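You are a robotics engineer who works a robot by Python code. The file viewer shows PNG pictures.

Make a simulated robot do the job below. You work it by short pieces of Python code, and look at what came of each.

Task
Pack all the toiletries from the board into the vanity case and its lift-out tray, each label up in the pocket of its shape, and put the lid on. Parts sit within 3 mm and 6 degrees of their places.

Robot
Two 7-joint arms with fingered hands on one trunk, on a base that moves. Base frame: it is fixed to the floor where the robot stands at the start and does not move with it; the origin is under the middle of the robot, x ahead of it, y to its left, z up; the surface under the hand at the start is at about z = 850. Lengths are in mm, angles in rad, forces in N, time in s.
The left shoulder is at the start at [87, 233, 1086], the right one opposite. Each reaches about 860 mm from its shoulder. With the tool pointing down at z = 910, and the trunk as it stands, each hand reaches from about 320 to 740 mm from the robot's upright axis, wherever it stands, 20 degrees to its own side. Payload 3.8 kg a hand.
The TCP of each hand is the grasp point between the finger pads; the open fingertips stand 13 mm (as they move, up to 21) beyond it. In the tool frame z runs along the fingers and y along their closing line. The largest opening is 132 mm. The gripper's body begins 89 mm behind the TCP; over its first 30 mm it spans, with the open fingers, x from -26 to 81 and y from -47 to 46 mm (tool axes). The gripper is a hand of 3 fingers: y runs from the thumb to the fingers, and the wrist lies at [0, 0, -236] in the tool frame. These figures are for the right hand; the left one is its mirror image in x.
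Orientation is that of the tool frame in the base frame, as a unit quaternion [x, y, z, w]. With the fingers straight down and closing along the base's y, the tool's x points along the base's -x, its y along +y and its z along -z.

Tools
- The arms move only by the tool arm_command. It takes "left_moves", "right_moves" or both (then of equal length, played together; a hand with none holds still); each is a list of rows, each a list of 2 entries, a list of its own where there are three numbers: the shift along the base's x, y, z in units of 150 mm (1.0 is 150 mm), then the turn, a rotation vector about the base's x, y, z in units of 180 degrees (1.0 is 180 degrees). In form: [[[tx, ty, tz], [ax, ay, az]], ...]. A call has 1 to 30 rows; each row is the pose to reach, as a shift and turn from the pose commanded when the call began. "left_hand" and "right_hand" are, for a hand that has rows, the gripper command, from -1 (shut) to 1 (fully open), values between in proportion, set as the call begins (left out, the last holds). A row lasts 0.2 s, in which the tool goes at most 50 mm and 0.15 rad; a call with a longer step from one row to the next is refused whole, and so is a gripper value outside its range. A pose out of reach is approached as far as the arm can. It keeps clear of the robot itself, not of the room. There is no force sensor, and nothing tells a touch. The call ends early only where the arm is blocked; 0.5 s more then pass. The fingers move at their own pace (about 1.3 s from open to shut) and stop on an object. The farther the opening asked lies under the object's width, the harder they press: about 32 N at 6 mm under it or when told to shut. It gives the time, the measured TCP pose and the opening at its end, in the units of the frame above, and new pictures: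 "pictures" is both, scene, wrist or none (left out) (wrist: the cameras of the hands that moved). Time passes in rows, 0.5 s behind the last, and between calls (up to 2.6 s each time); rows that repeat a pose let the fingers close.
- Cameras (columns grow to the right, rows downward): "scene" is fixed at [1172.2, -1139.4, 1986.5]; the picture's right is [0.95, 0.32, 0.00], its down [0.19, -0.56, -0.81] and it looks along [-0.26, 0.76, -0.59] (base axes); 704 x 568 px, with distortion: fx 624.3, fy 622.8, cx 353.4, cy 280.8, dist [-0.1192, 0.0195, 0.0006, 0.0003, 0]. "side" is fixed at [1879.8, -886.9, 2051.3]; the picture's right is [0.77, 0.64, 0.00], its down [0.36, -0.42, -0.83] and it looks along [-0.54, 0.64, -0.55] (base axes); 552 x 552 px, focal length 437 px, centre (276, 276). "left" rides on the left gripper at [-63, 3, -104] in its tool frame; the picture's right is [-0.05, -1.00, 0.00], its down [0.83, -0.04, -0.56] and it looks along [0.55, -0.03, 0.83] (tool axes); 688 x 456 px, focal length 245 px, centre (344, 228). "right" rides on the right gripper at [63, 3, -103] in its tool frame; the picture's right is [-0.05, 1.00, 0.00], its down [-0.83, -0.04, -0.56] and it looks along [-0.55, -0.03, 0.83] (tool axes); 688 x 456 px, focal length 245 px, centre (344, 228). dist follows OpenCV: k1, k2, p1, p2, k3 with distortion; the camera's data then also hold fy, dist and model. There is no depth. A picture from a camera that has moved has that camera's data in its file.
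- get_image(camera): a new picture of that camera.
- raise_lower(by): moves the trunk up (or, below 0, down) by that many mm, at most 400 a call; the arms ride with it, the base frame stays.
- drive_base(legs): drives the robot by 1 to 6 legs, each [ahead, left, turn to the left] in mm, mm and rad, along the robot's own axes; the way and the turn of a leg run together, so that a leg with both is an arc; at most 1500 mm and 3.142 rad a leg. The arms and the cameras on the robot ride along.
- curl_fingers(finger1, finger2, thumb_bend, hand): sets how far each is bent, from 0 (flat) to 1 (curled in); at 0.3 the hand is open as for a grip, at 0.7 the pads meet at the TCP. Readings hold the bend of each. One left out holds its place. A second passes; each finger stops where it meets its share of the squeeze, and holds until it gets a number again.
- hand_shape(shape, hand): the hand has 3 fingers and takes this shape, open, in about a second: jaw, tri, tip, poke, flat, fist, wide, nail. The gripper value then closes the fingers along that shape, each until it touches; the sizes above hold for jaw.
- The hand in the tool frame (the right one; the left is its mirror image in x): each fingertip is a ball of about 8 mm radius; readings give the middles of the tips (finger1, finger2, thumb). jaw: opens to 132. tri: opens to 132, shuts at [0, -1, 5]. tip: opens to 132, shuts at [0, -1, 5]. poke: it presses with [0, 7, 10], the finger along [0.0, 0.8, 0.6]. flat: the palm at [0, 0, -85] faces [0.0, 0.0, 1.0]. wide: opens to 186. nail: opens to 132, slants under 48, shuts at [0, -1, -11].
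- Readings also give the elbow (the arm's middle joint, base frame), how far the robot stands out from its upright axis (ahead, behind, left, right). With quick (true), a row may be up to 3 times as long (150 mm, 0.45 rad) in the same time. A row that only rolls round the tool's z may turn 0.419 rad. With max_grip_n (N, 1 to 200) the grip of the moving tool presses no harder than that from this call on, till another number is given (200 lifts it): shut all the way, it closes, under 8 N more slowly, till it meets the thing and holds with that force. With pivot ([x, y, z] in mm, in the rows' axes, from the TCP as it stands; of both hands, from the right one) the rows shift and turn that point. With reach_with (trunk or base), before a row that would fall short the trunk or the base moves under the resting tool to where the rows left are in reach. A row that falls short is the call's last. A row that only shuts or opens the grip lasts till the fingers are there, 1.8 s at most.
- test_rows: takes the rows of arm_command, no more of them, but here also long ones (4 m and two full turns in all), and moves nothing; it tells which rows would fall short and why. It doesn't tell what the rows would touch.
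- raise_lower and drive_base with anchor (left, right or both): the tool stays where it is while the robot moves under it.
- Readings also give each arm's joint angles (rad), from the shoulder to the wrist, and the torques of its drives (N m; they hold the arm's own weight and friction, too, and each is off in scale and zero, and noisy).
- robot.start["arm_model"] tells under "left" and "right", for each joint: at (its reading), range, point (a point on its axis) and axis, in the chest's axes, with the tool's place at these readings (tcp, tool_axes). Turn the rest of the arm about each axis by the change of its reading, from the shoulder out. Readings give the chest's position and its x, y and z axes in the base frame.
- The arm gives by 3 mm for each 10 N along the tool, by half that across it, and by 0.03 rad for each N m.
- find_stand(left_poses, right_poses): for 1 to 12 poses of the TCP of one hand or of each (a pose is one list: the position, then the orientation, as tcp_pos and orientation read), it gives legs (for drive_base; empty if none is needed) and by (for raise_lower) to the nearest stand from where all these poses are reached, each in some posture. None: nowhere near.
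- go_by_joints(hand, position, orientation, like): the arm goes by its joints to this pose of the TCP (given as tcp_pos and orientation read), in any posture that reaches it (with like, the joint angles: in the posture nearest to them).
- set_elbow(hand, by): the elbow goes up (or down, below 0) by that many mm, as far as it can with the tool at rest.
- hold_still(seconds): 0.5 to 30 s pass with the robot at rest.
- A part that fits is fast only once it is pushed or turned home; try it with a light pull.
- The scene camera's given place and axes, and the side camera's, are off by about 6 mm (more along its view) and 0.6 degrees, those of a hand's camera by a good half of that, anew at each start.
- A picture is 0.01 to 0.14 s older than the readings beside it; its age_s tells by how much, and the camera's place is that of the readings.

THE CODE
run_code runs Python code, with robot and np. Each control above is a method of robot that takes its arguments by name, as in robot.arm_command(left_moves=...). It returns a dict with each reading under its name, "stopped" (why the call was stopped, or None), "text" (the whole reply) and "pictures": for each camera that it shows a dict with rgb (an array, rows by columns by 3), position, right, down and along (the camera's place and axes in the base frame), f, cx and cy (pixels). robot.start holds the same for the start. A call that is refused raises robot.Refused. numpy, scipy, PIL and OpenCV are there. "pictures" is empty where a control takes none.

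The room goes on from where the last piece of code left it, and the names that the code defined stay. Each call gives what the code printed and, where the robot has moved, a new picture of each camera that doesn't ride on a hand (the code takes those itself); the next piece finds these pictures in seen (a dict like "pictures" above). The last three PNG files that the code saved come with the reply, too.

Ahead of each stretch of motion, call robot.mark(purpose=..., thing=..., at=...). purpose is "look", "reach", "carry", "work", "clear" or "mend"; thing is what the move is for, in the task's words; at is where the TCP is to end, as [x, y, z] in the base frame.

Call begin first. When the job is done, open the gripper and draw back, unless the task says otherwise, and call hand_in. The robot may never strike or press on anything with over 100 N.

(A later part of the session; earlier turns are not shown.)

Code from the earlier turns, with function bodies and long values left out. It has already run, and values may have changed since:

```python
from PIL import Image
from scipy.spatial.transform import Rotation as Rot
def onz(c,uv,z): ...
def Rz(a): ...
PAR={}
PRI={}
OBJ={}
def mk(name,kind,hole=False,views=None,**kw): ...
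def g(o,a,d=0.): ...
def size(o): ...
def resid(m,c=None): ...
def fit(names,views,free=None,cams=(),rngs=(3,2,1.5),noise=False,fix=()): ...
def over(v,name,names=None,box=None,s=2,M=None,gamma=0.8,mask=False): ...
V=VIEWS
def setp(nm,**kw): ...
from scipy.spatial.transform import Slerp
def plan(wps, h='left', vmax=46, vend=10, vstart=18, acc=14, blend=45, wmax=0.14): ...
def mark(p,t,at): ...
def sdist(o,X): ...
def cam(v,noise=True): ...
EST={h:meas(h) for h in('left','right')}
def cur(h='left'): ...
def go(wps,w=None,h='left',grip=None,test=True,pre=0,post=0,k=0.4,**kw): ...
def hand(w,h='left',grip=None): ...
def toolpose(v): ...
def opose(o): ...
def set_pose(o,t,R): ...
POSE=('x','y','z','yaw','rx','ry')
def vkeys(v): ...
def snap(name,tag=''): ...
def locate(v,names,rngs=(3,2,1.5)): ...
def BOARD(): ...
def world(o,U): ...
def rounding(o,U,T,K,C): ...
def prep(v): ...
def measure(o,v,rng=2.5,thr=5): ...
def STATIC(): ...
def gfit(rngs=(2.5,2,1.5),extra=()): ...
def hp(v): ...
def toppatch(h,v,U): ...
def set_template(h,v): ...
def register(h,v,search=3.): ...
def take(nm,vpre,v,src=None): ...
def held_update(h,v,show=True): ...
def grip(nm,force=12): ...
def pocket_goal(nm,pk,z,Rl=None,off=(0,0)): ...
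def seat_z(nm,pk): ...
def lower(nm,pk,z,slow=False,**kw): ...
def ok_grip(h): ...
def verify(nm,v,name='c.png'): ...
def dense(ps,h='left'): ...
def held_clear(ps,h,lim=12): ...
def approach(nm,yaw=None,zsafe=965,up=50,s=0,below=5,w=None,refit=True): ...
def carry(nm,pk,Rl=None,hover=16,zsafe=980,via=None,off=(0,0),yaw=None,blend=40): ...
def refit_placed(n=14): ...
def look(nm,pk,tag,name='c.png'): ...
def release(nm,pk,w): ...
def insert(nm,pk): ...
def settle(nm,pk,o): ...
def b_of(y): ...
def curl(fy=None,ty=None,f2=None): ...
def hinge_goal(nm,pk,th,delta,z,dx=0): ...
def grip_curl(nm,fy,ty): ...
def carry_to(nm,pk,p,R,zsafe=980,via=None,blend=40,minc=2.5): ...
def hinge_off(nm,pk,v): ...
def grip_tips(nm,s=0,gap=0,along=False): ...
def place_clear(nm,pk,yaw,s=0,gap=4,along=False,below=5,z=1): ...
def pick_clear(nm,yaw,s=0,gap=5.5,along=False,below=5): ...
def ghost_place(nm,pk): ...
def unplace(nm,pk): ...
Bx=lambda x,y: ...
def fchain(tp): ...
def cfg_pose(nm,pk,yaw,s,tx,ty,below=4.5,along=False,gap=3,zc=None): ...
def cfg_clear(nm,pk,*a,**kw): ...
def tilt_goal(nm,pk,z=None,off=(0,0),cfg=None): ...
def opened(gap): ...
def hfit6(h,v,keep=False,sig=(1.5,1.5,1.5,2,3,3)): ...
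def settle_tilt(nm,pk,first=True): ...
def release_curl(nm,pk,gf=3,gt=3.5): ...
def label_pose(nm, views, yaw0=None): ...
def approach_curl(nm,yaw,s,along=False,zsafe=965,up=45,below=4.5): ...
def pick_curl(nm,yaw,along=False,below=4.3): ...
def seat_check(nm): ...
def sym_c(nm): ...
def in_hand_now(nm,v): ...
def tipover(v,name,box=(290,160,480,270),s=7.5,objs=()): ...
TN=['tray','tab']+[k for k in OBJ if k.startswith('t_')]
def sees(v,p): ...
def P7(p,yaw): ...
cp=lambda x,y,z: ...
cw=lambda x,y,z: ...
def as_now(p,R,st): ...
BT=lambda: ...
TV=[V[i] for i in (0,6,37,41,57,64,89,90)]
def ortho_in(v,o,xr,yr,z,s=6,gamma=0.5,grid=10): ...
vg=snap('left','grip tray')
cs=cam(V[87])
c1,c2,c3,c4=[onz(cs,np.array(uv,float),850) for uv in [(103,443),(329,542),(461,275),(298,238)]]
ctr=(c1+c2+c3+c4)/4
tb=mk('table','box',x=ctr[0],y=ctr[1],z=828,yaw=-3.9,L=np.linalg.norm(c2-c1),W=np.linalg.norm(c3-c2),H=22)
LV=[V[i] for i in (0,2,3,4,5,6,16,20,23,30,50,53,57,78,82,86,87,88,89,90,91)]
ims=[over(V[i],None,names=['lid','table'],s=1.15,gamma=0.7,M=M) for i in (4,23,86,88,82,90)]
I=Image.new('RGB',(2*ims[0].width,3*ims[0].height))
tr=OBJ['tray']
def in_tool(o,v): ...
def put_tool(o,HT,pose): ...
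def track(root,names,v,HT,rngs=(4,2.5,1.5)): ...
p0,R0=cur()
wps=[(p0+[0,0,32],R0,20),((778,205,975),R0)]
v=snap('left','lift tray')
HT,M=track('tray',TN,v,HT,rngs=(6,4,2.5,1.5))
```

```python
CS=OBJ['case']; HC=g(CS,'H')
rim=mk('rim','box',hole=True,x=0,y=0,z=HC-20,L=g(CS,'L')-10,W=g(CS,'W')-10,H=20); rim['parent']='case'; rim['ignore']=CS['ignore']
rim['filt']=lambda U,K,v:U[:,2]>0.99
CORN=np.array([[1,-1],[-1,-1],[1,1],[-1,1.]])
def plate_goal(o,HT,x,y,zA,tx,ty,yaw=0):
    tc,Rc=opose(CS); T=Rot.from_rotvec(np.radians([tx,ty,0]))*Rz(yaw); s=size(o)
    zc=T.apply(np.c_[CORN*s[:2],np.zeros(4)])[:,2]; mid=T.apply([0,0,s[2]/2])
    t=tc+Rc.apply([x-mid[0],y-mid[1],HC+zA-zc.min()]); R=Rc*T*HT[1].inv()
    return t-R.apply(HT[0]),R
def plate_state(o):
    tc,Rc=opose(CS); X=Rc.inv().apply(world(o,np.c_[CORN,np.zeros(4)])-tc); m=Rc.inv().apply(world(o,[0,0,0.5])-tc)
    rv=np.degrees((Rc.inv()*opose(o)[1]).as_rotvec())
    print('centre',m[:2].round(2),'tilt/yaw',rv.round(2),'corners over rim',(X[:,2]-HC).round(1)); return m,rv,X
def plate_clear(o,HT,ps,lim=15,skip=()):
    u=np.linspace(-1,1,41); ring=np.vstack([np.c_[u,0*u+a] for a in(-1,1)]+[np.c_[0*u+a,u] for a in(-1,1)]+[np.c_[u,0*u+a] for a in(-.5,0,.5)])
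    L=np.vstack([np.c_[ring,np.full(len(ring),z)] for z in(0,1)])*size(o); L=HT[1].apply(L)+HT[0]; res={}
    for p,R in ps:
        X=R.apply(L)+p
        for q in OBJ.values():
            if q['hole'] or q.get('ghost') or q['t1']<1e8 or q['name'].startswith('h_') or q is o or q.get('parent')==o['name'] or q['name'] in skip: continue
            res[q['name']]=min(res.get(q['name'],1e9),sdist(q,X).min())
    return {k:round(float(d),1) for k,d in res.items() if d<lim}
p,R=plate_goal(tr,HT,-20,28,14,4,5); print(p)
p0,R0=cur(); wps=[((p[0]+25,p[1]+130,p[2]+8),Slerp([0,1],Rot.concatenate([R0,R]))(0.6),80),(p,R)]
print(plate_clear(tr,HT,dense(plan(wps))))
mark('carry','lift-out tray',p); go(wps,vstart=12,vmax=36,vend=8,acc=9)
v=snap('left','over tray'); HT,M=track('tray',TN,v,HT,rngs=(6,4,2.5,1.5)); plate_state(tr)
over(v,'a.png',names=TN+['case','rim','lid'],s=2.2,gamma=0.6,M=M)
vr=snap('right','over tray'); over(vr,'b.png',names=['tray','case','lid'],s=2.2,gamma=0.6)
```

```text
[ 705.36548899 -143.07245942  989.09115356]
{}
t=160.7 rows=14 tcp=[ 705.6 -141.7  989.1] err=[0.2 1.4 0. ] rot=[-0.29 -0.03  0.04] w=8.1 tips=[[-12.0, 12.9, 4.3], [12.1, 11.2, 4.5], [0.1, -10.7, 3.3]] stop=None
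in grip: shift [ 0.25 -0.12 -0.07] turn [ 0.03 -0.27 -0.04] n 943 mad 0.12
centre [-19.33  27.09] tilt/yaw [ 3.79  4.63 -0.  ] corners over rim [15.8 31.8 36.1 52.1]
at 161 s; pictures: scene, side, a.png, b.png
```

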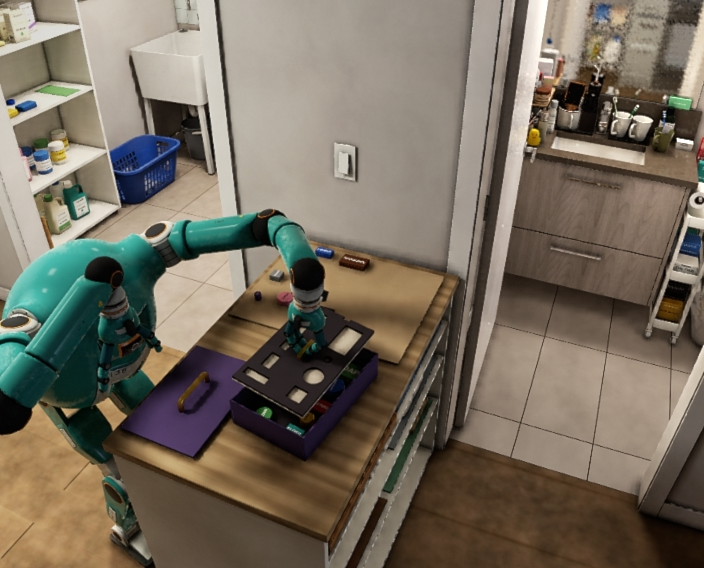

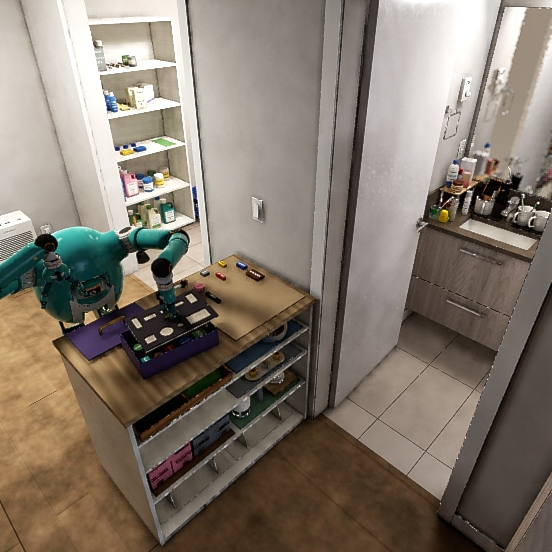

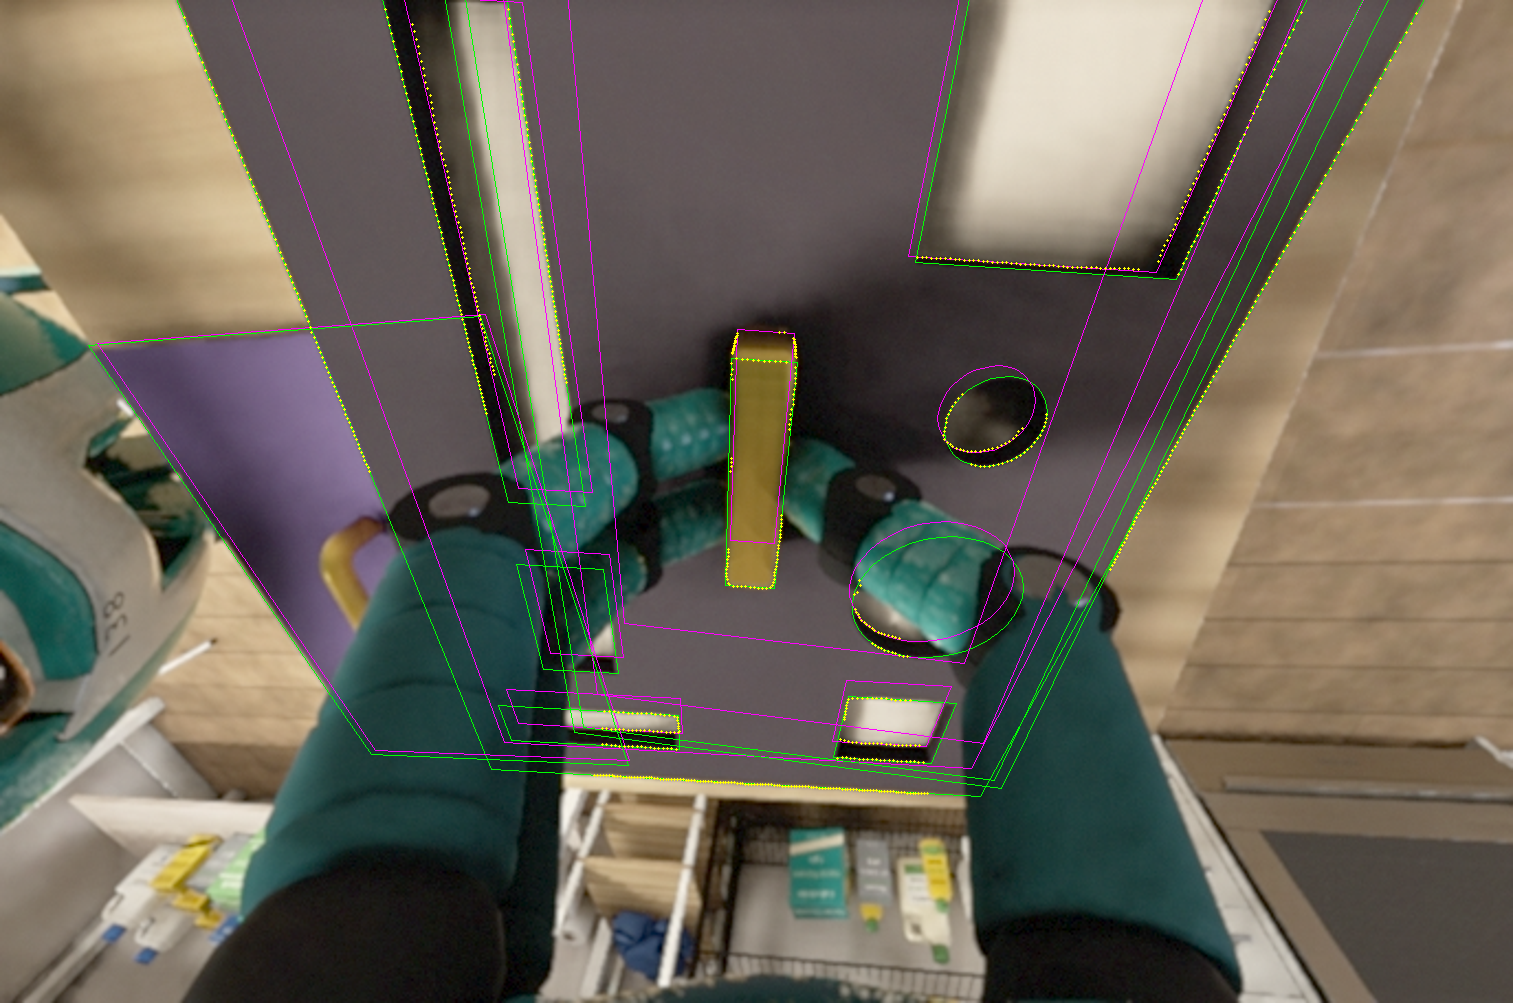

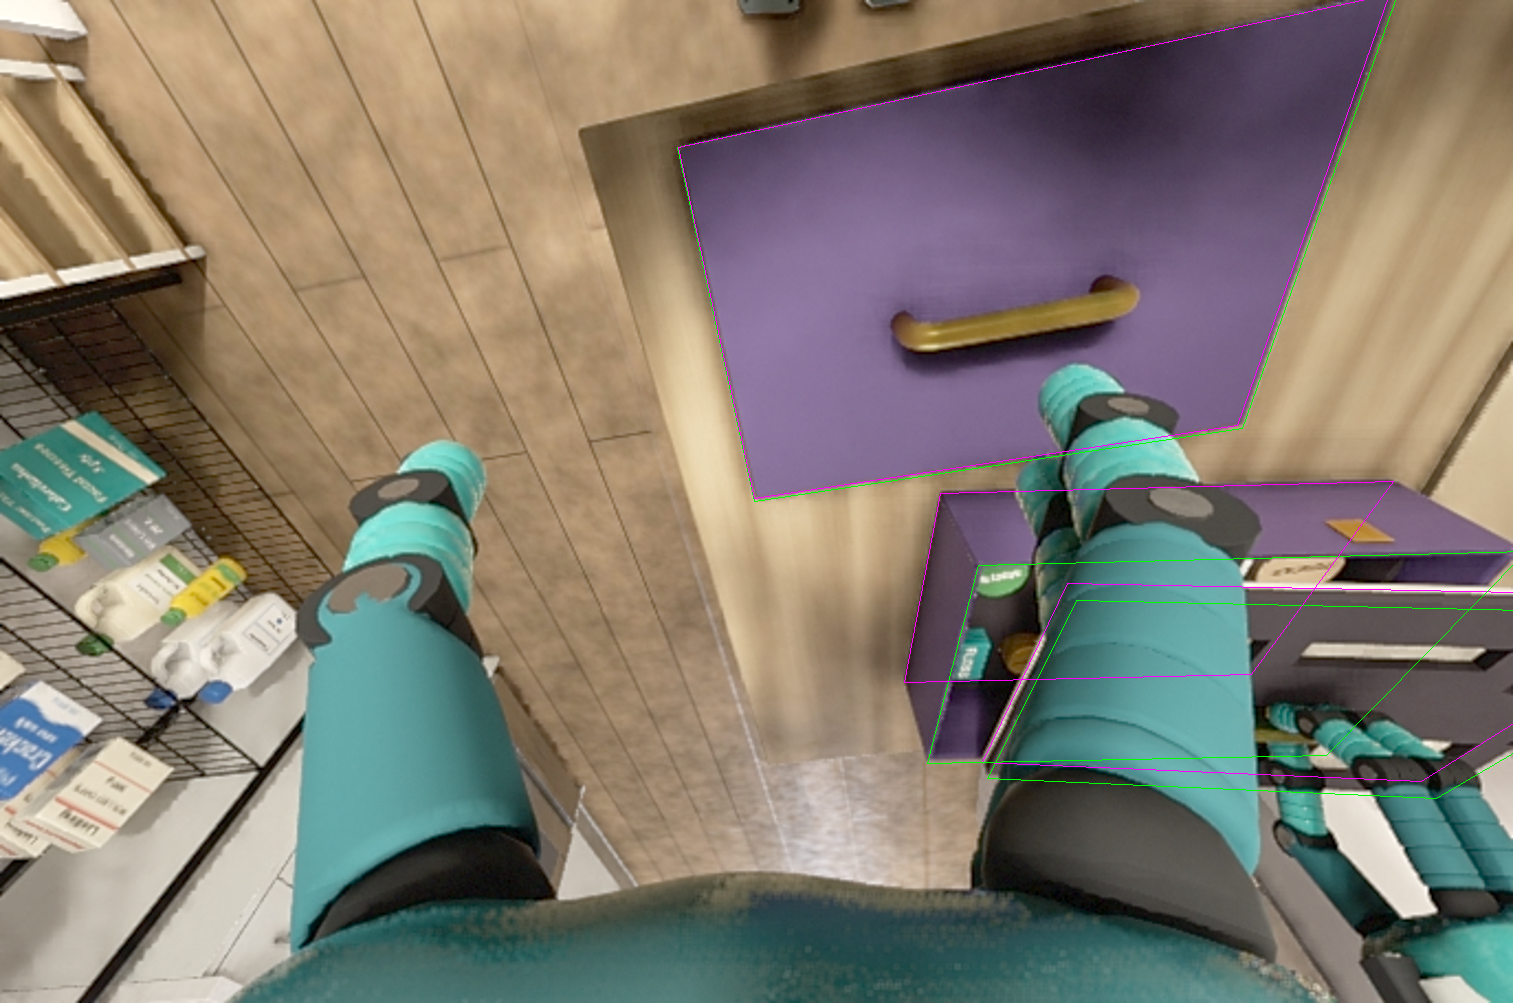

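```python
p,R=plate_goal(tr,HT,-14,16,-14,5.5,7); wps=[(p,R)]
print(plate_clear(tr,HT,dense(plan(wps))))
mark('carry','lift-out tray',p); go(wps,vstart=7,vmax=10,vend=5)
v=snap('left','dip tray'); HT,M=track('tray',TN,v,HT); plate_state(tr)
over(v,'a.png',names=['tray','case','rim','lid'],s=2.2,gamma=0.6,M=M); over(v,'b.png',names=[],s=2.2,gamma=0.6)
```

```text
{'w1': 8.3, 'w2': 13.9}
t=161.9 rows=3 tcp=[ 709.  -156.6  968.8] err=[-0.2  0.1  0.4] rot=[ 0.44  0.25 -0.33] w=8.1 tips=[[-11.2, 11.3, 3.8], [12.1, 11.2, 4.5], [0.1, -10.7, 3.3]] stop=None
in grip: shift [0.1  0.1  0.19] turn [ 0.05  0.03 -0.07] n 945 mad 0.29
centre [-13.9   15.52] tilt/yaw [ 5.91  7.2  -0.3 ] corners over rim [-15.6   9.2  15.9  40.7]
at 162 s; pictures: scene, side, a.png, b.png
```

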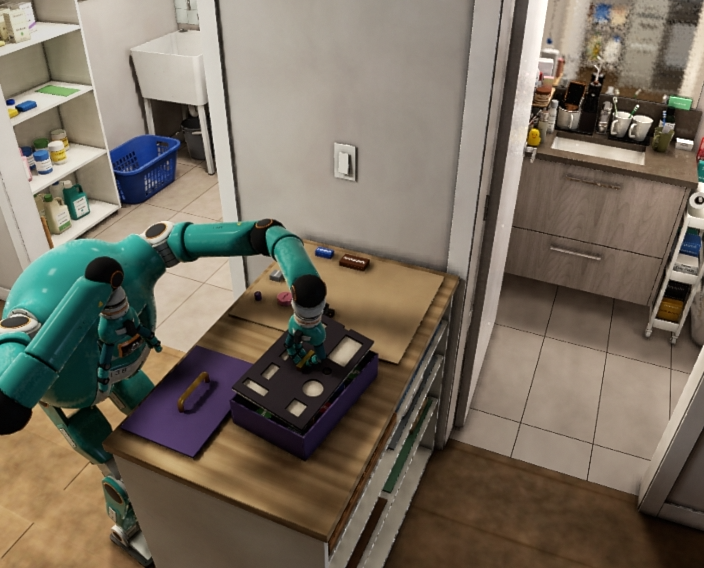

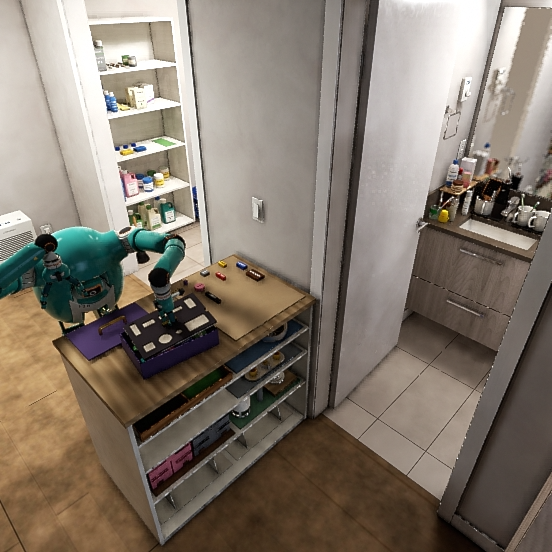

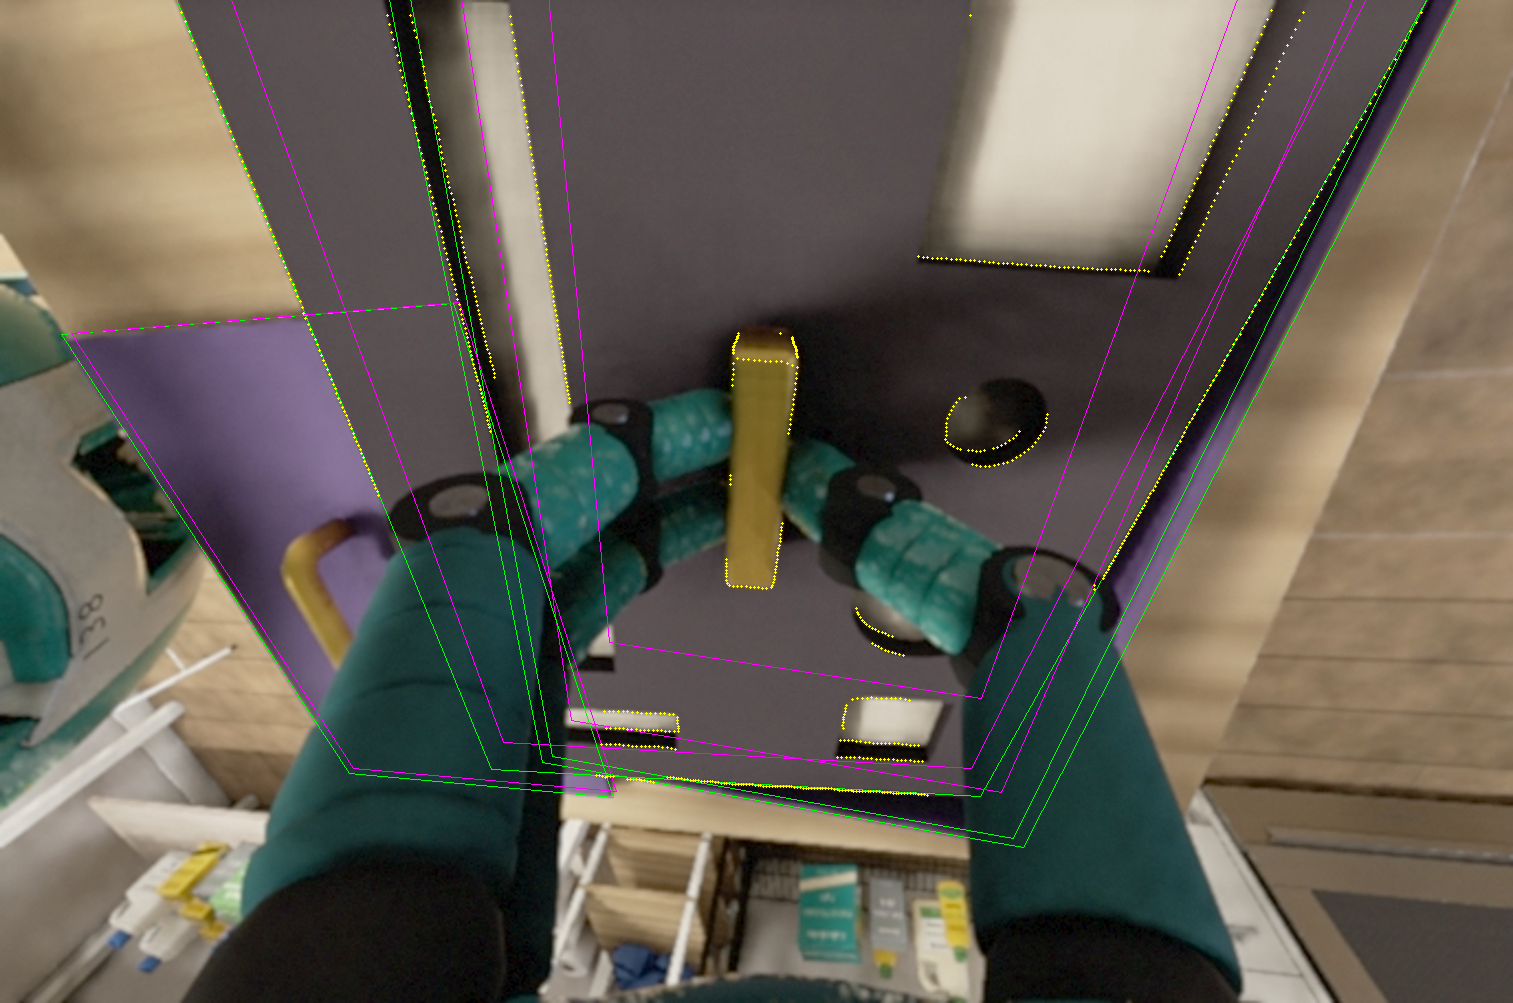

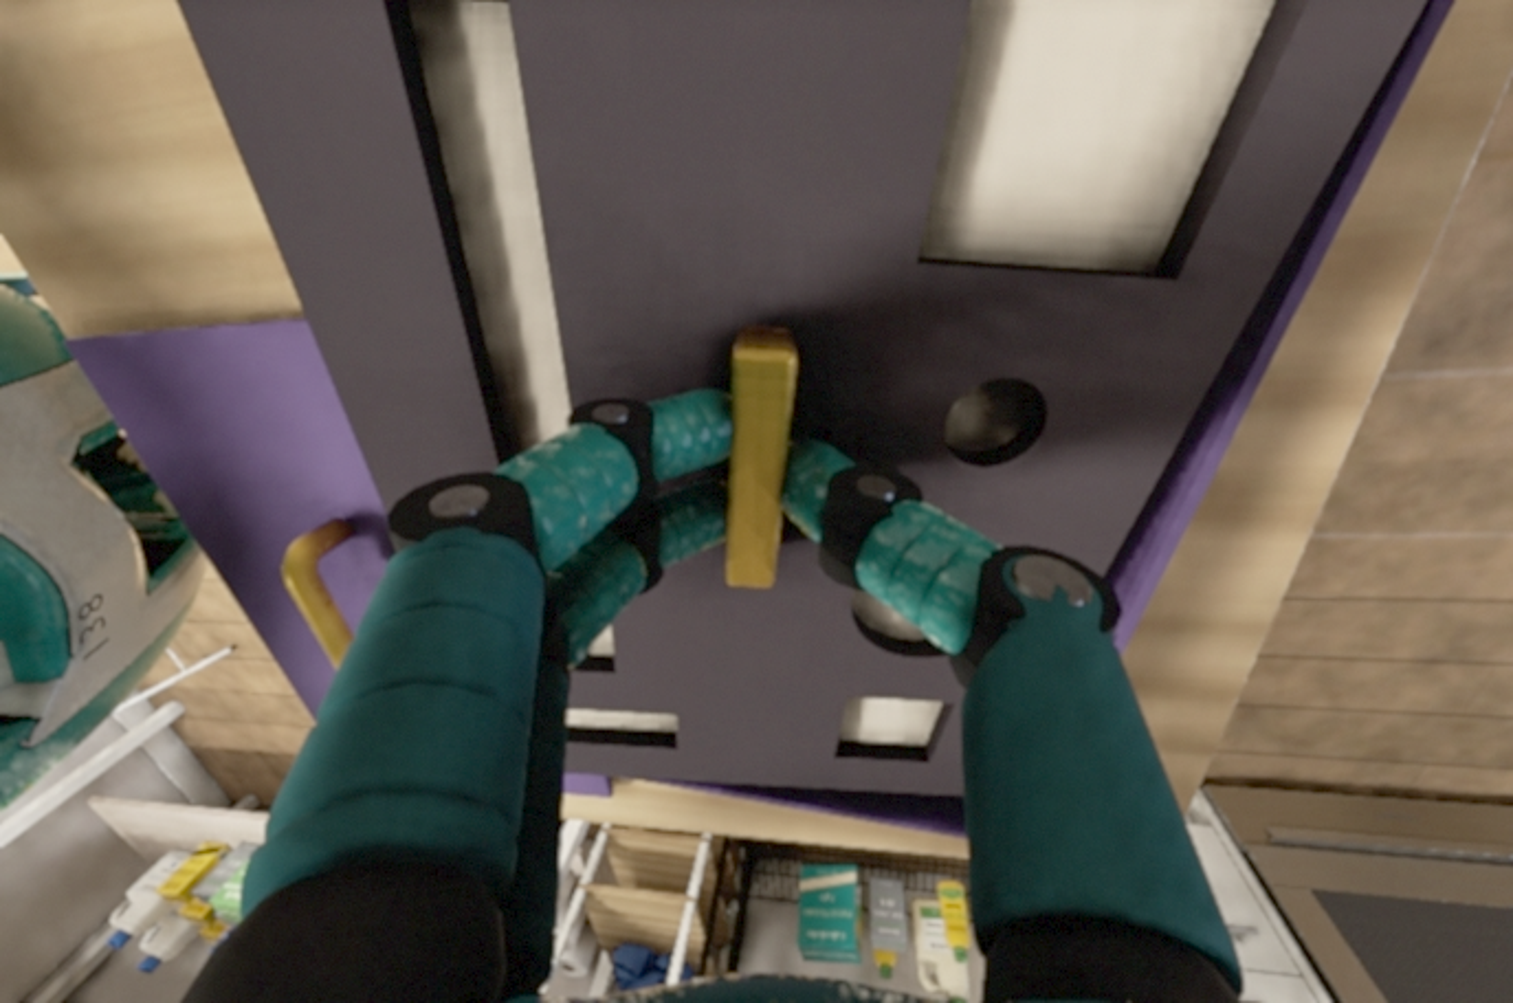

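```python
vd=V[-1]
def loc_plate(root,names,v,HT,marks):
    M=locate(v,marks,rngs=(2.5,2,1.5)); put_tool(OBJ[root],HT,toolpose(v))
    for m in M:
        if len(m['U'])>10: print('  ',m['o']['name'],len(m['U']),np.percentile(resid(m),[10,50,90]).round(2))
    return plate_state(OBJ[root]),M
_,M=loc_plate('tray',TN,vd,HT,['case'])
setp('lid',L=g(CS,'L'),W=g(CS,'W'))
LV+= [V[i] for i in range(94,len(V)) if V[i]['name']=='left']
M,sd=fit(['lid'],LV,free=[OBJ['lid']['k'][a] for a in('x','y','z','yaw')],rngs=(3,2,1.5))
print({a:round(float(g(OBJ['lid'],a)),1) for a in OBJ['lid']['k']},{m['v']['id']:(len(m['U']),float(np.median(resid(m)).round(1))) for m in M})
_,M=loc_plate('tray',TN,vd,HT,['case','lid'])
_,M=loc_plate('tray',TN,vd,HT,['case'])
# cross-check from the right hand's camera
vr=snap('right','dip tray')
for k in vkeys(vr)[6:]: PRI[k]=(0.,PRI[k][1]*3)
M=locate(vr,['case','lid']); x0=[g(tr,a) for a in POSE]
M2,sd=fit(TN,[vr],free=[tr['k'][a] for a in ('x','y','yaw')],rngs=(2,1.5)); plate_state(tr); setp('tray',**dict(zip(POSE,x0)))
over(vr,'b.png',names=TN+['case','lid'],box=(380,180,688,400),s=4.5,gamma=0.6,M=M+M2)
```

```text
view 96 n 145 mad 0.12 corr [ 0.17 -0.11  0.24  0.09  0.06 -0.07] vs reading [ 0.2 -0.9 -0.6]
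   case 145 [-0.37 -0.03  0.17]
centre [-13.74  15.48] tilt/yaw [ 5.99  7.27 -0.37] corners over rim [-15.7   9.3  16.2  41.3]
{'x': 453.9, 'y': -266.3, 'z': 855.0, 'yaw': -4.2, 'L': 209.8, 'W': 319.7, 'H': 4.0} {0: (99, -0.5), 2: (72, -0.3), 3: (196, -0.3), 4: (88, -0.0), 5: (367, -0.2), 6: (48, -0.1), 16: (203, -0.1), 20: (55, 0.1), 23: (27, 0.5), 30: (80, 0.3), 50: (95, -0.2), 53: (95, 0.3), 57: (73, -0.5), 78: (17, 0.1), 82: (56, 0.5), 86: (356, -0.3), 87: (47, -0.1), 88: (65, 1.5), 94: (58, 0.4), 96: (70, -0.1)}
view 96 n 219 mad 0.14 corr [ 0.26  0.02  0.09  0.03  0.06 -0.13] vs reading [ 0.3 -0.7 -0.7]
   case 143 [-0.35 -0.04  0.18]
   lid 76 [-0.65 -0.07  0.13]
centre [-13.67  15.6 ] tilt/yaw [ 5.93  7.25 -0.43] corners over rim [-15.6   9.3  15.9  40.9]
view 96 n 145 mad 0.12 corr [ 0.17 -0.11  0.24  0.09  0.06 -0.07] vs reading [ 0.2 -0.9 -0.6]
   case 145 [-0.37 -0.03  0.17]
centre [-13.74  15.48] tilt/yaw [ 5.99  7.27 -0.37] corners over rim [-15.7   9.3  16.2  41.3]
view 97 n 597 mad 0.18 corr [ 0.21 -0.29  0.15  0.12 -0.11 -0.05] vs reading [-1.5 -0.  -1.1]
centre [-15.12  14.3 ] tilt/yaw [ 5.97  7.29 -0.69] corners over rim [-15.6   9.5  16.1  41.2]
at 162 s; pictures: b.png
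```

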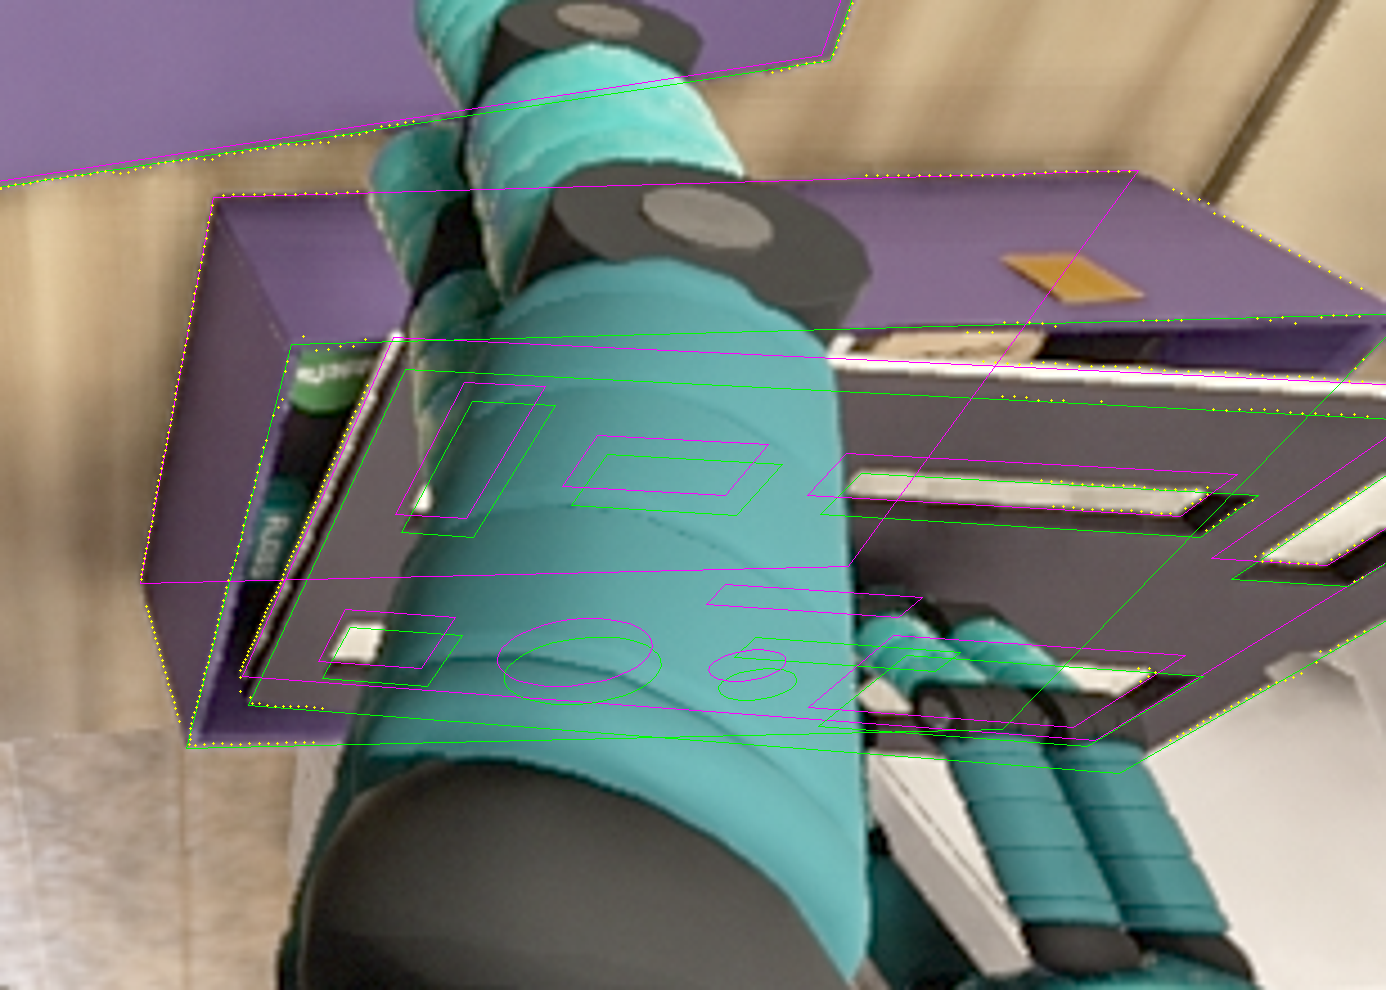

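```python
EST['left']=toolpose(vd)
def plate_goal2(o,HT,dx,dy,zA,tx,ty,yaw=0):
    # the far long side is the reference; dx,dy shift it from its seated place
    tc,Rc=opose(CS); T=Rz(yaw)*Rot.from_rotvec([np.radians(tx),0,0])*Rot.from_rotvec([0,np.radians(ty),0]); s=size(o)
    zc=T.apply(np.c_[CORN*s[:2],np.zeros(4)])[:,2]; top=T.apply([s[0],0,s[2]]); mid=T.apply([s[0],0,s[2]/2])
    t=tc+Rc.apply([s[0]+dx-top[0],dy-mid[1],HC+zA-zc.min()]); R=Rc*T*HT[1].inv()
    return t-R.apply(HT[0]),R
def gaps(o):
    tc,Rc=opose(CS); X=[Rc.inv().apply(world(o,np.c_[CORN,np.full(4,z)])-tc) for z in(0,1)]; s=size(OBJ['rim'])
    G=np.minimum(s[:2]-X[0][:,:2]*CORN,s[:2]-X[1][:,:2]*CORN); print('gaps x',G[:,0].round(1),'y',G[:,1].round(1),'z',(X[0][:,2]-HC).round(1))
p,R=plate_goal2(tr,HT,0,0,-20,5,8); wps=[(p,R)]
print(plate_clear(tr,HT,dense(plan(wps))))
mark('carry','lift-out tray',p); go(wps,vstart=7,vmax=8,vend=4)
v=snap('left','centre tray'); HT,M=track('tray',TN,v,HT); gaps(tr); _,M=loc_plate('tray',TN,v,HT,['case','lid']); gaps(tr)
over(v,'a.png',names=['case','lid'],s=2.2,gamma=0.6,M=M)
```

```text
{'w0': 1.1, 'w1': 7.5, 'w2': 6.9, 'w3': 0.4}
t=163.1 rows=4 tcp=[ 721.  -176.8  960.7] err=[ 1.5 -0.4 -1.8] rot=[-0.25 -0.07  0.17] w=8.1 tips=[[-11.2, 11.3, 3.8], [12.1, 11.2, 4.5], [0.1, -10.7, 3.3]] stop=None
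in grip: shift [-0.02  0.05 -0.14] turn [ 0.13  0.14 -0.28] n 958 mad 0.16
gaps x [1.3 1.3 0.9 1.7] y [ 0.  -2.1  2.1  4.3] z [-20.    7.8   6.4  34.1]
view 98 n 147 mad 0.1 corr [ 0.53  0.47 -0.33 -0.02  0.06 -0.07] vs reading [-1.1 -0.1  1.6]
   case 57 [-0.11 -0.03  0.13]
   lid 90 [-1.34 -0.04  0.18]
centre [ 0.59 -1.57] tilt/yaw [4.87 8.15 0.2 ] corners over rim [-20.3   7.6   5.8  33.8]
gaps x [1.1 1.5 0.3 2.3] y [ 0.4 -1.5  1.7  3.6] z [-20.3   7.6   5.8  33.8]
at 163 s; pictures: scene, side, a.png
```

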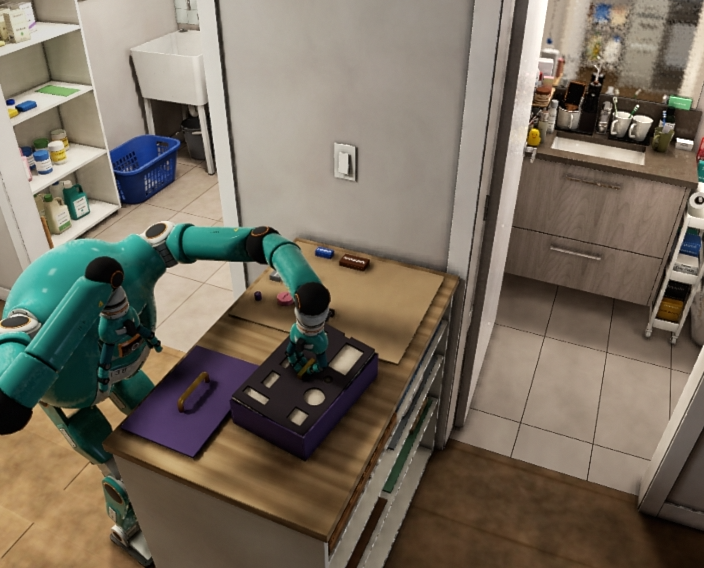

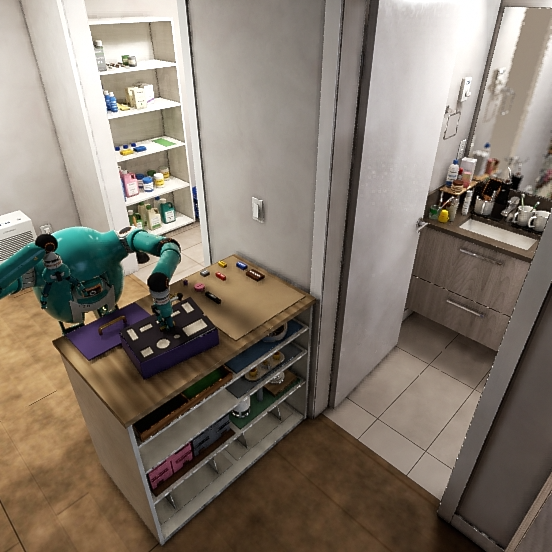

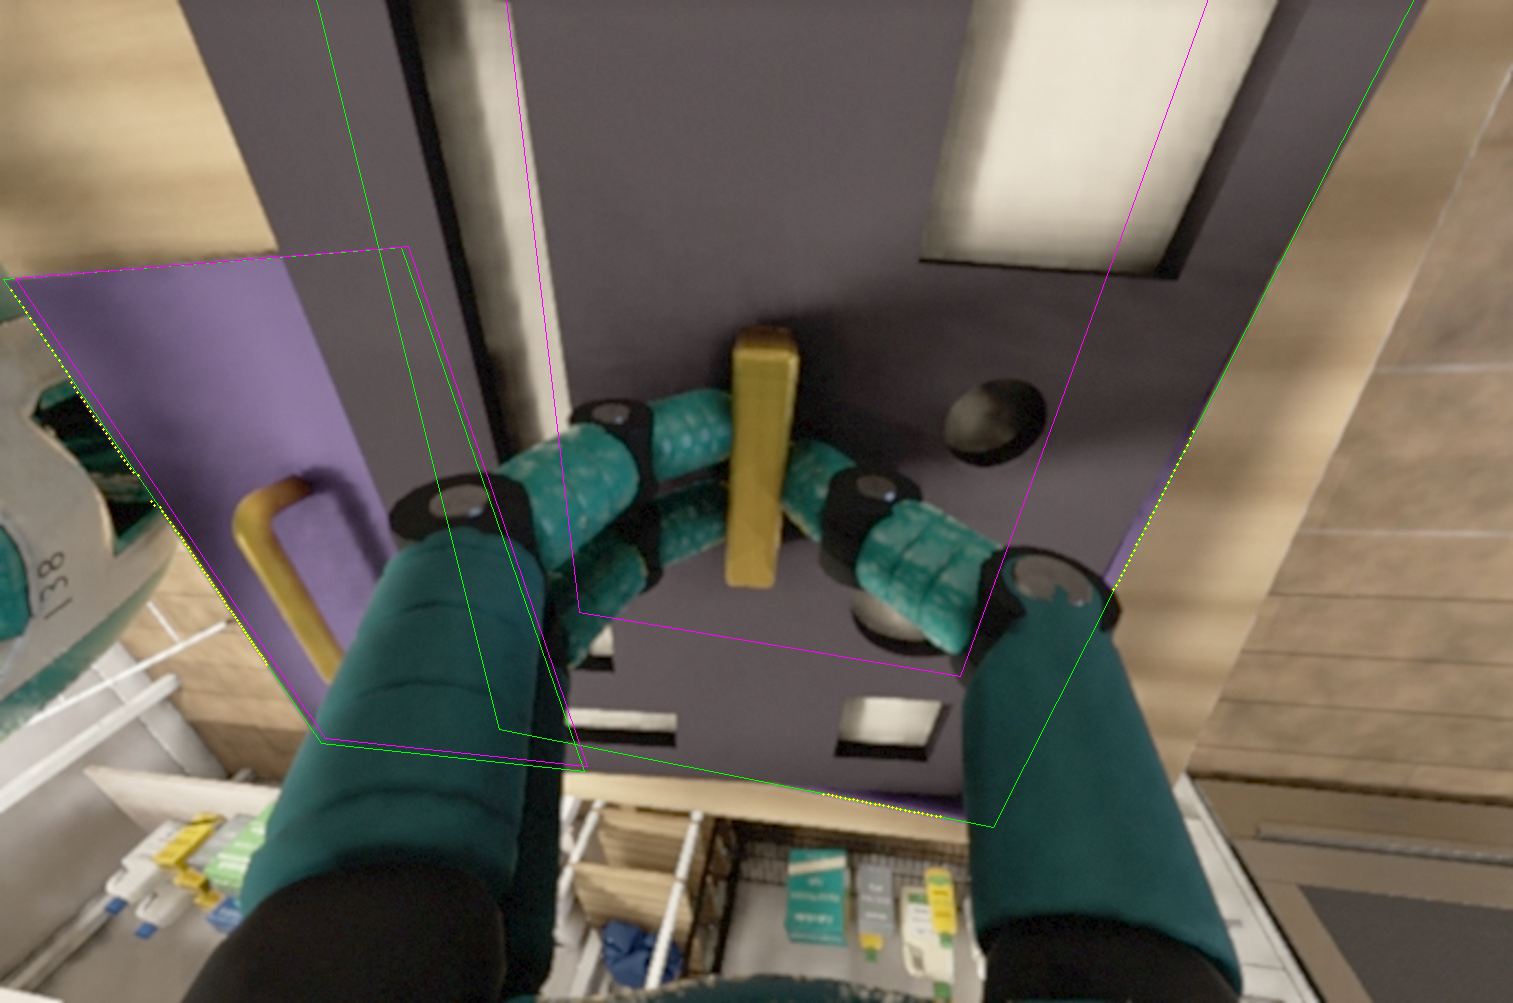

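```python
wps=[plate_goal2(tr,HT,0,0.3,-23,3.7,4)+(2,),plate_goal2(tr,HT,0,0.3,-26,4,0.6)+(2,),plate_goal2(tr,HT,0,0.2,-31,2.6,0)]
mark('carry','lift-out tray',wps[-1][0]); go(wps,vstart=4,vmax=4,vend=3,wmax=0.025)
v=snap('left','down tray'); HT,M=track('tray',TN,v,HT); gaps(tr); _,M=loc_plate('tray',TN,v,HT,['case','lid']); gaps(tr)
over(v,'a.png',names=['case','lid'],s=2.2,gamma=0.6,M=M)
```

```text
t=165.2 rows=9 tcp=[ 716.7 -171.5  932.6] err=[-0.2  2.   0.6] rot=[-0.11 -0.22  0.08] w=8.1 tips=[[-11.2, 11.3, 3.8], [12.1, 11.2, 4.5], [0.1, -10.7, 3.3]] stop=None
in grip: shift [ 0.03  0.06 -0.06] turn [ 0.64 -0.    0.07] n 756 mad 0.16
gaps x [1.3 0.9 1.5 0.8] y [1.7 1.6 0.2 0.2] z [-33.6 -34.7 -16.7 -17.8]
view 99 n 258 mad 0.1 corr [ 0.51 -0.42  0.69  0.07  0.02 -0.01] vs reading [ 0.4 -1.8 -1.6]
   case 211 [-0.39  0.02  0.79]
   lid 47 [-0.12 -0.01  0.1 ]
centre [0.31 0.44] tilt/yaw [ 3.22 -0.28  0.02] corners over rim [-33.2 -34.1 -15.9 -16.9]
gaps x [0.7 1.5 0.9 1.4] y [1.4 1.3 0.5 0.5] z [-33.2 -34.1 -15.9 -16.9]
at 165 s; pictures: scene, side, a.png
```

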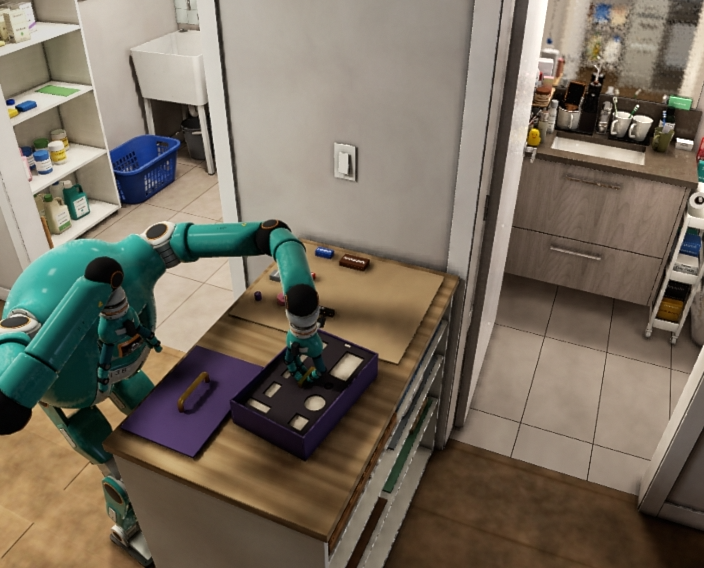

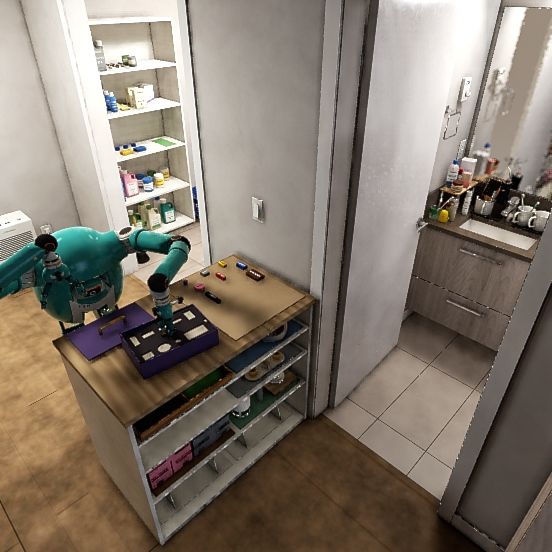

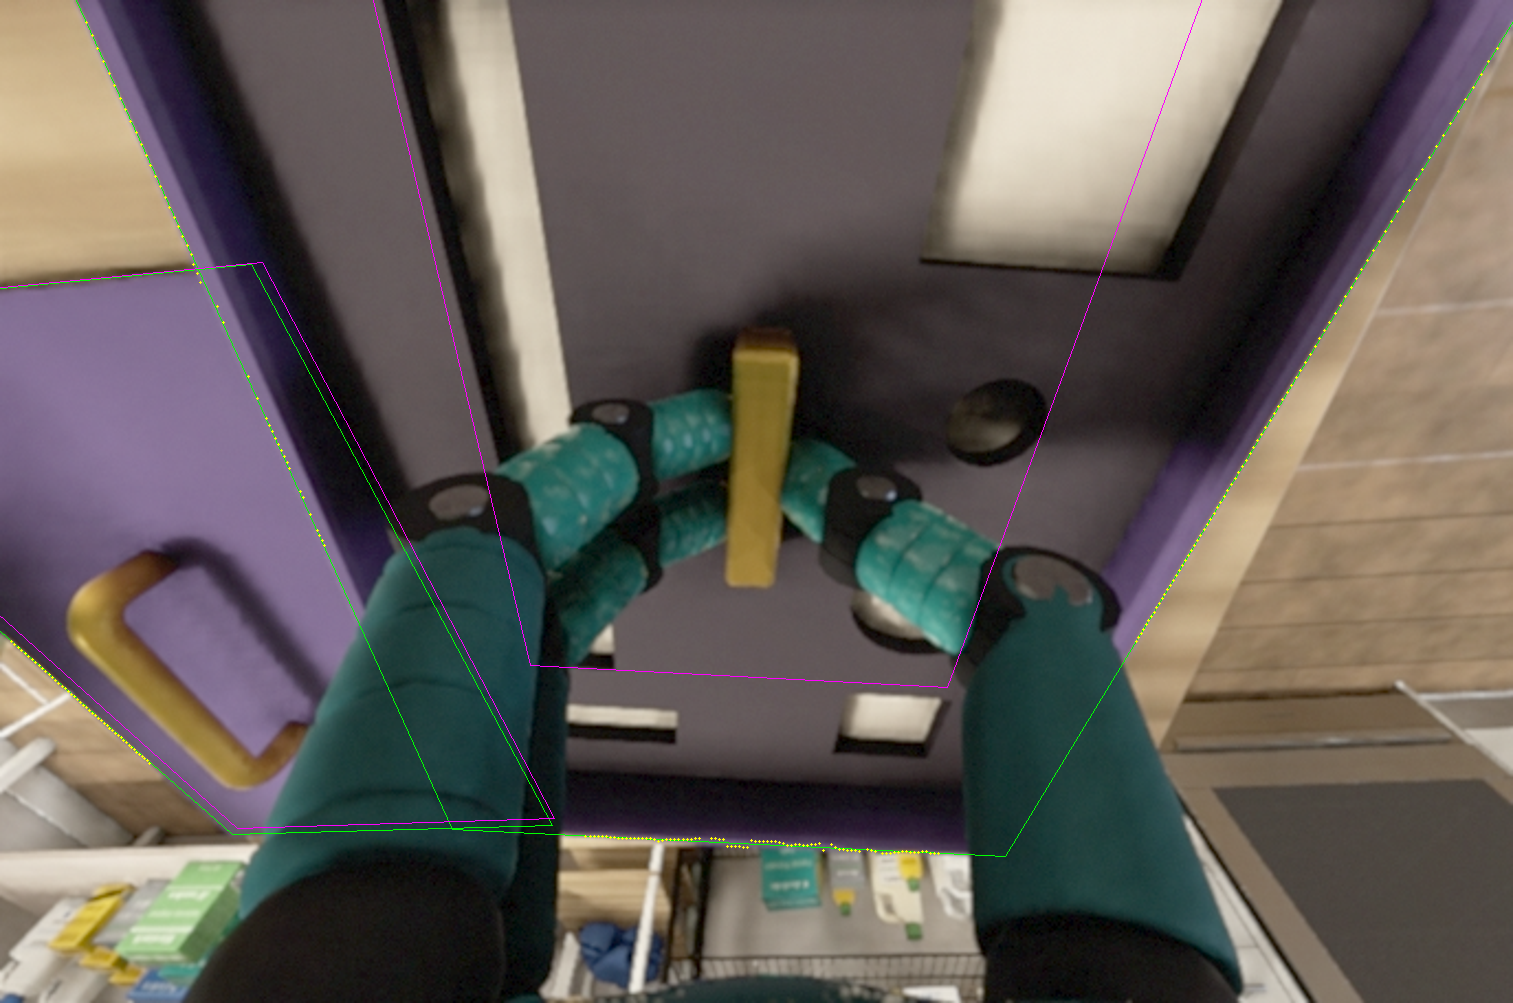

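```python
wps=[plate_goal2(tr,HT,0,-0.2,-34.5,1.2,0)+(2,),plate_goal2(tr,HT,0,-0.2,-37,0,0)]
mark('carry','lift-out tray',wps[-1][0]); go(wps,vstart=4,vmax=4,vend=3,wmax=0.025)
v=snap('left','set tray'); HT,M=track('tray',TN,v,HT); gaps(tr); _,M=loc_plate('tray',TN,v,HT,['case','lid']); gaps(tr)
over(v,'a.png',names=['case','lid','tray'],s=2.2,gamma=0.6,M=M)
```

```text
t=166.2 rows=4 tcp=[ 718.3 -171.2  919.6] err=[1.3 1.5 0.4] rot=[0.16 0.28 0.11] w=8.1 tips=[[-11.2, 11.3, 3.8], [12.1, 11.2, 4.5], [0.1, -10.7, 3.3]] stop=None
in grip: shift [ 0.04 -0.02 -0.09] turn [-0.17 -0.19  0.04] n 674 mad 0.16
gaps x [0.5 1.7 1.3 1. ] y [0.8 0.3 1.2 1.7] z [-36.4 -36.2 -37.2 -37. ]
view 100 n 258 mad 0.15 corr [-0.78 -0.64 -0.01 -0.02 -0.14 -0.05] vs reading [-1.8 -2.4 -0. ]
   case 209 [-0.17  0.05  0.72]
   lid 49 [-1.03 -0.1   0.12]
centre [-0.35 -1.25] tilt/yaw [-0.13 -0.09  0.08] corners over rim [-36.2 -36.5 -36.9 -37.2]
gaps x [1.3 1.  1.7 0.6] y [-0.1 -0.4  2.1  2.4] z [-36.2 -36.5 -36.9 -37.2]
at 166 s; pictures: scene, side, a.png
```

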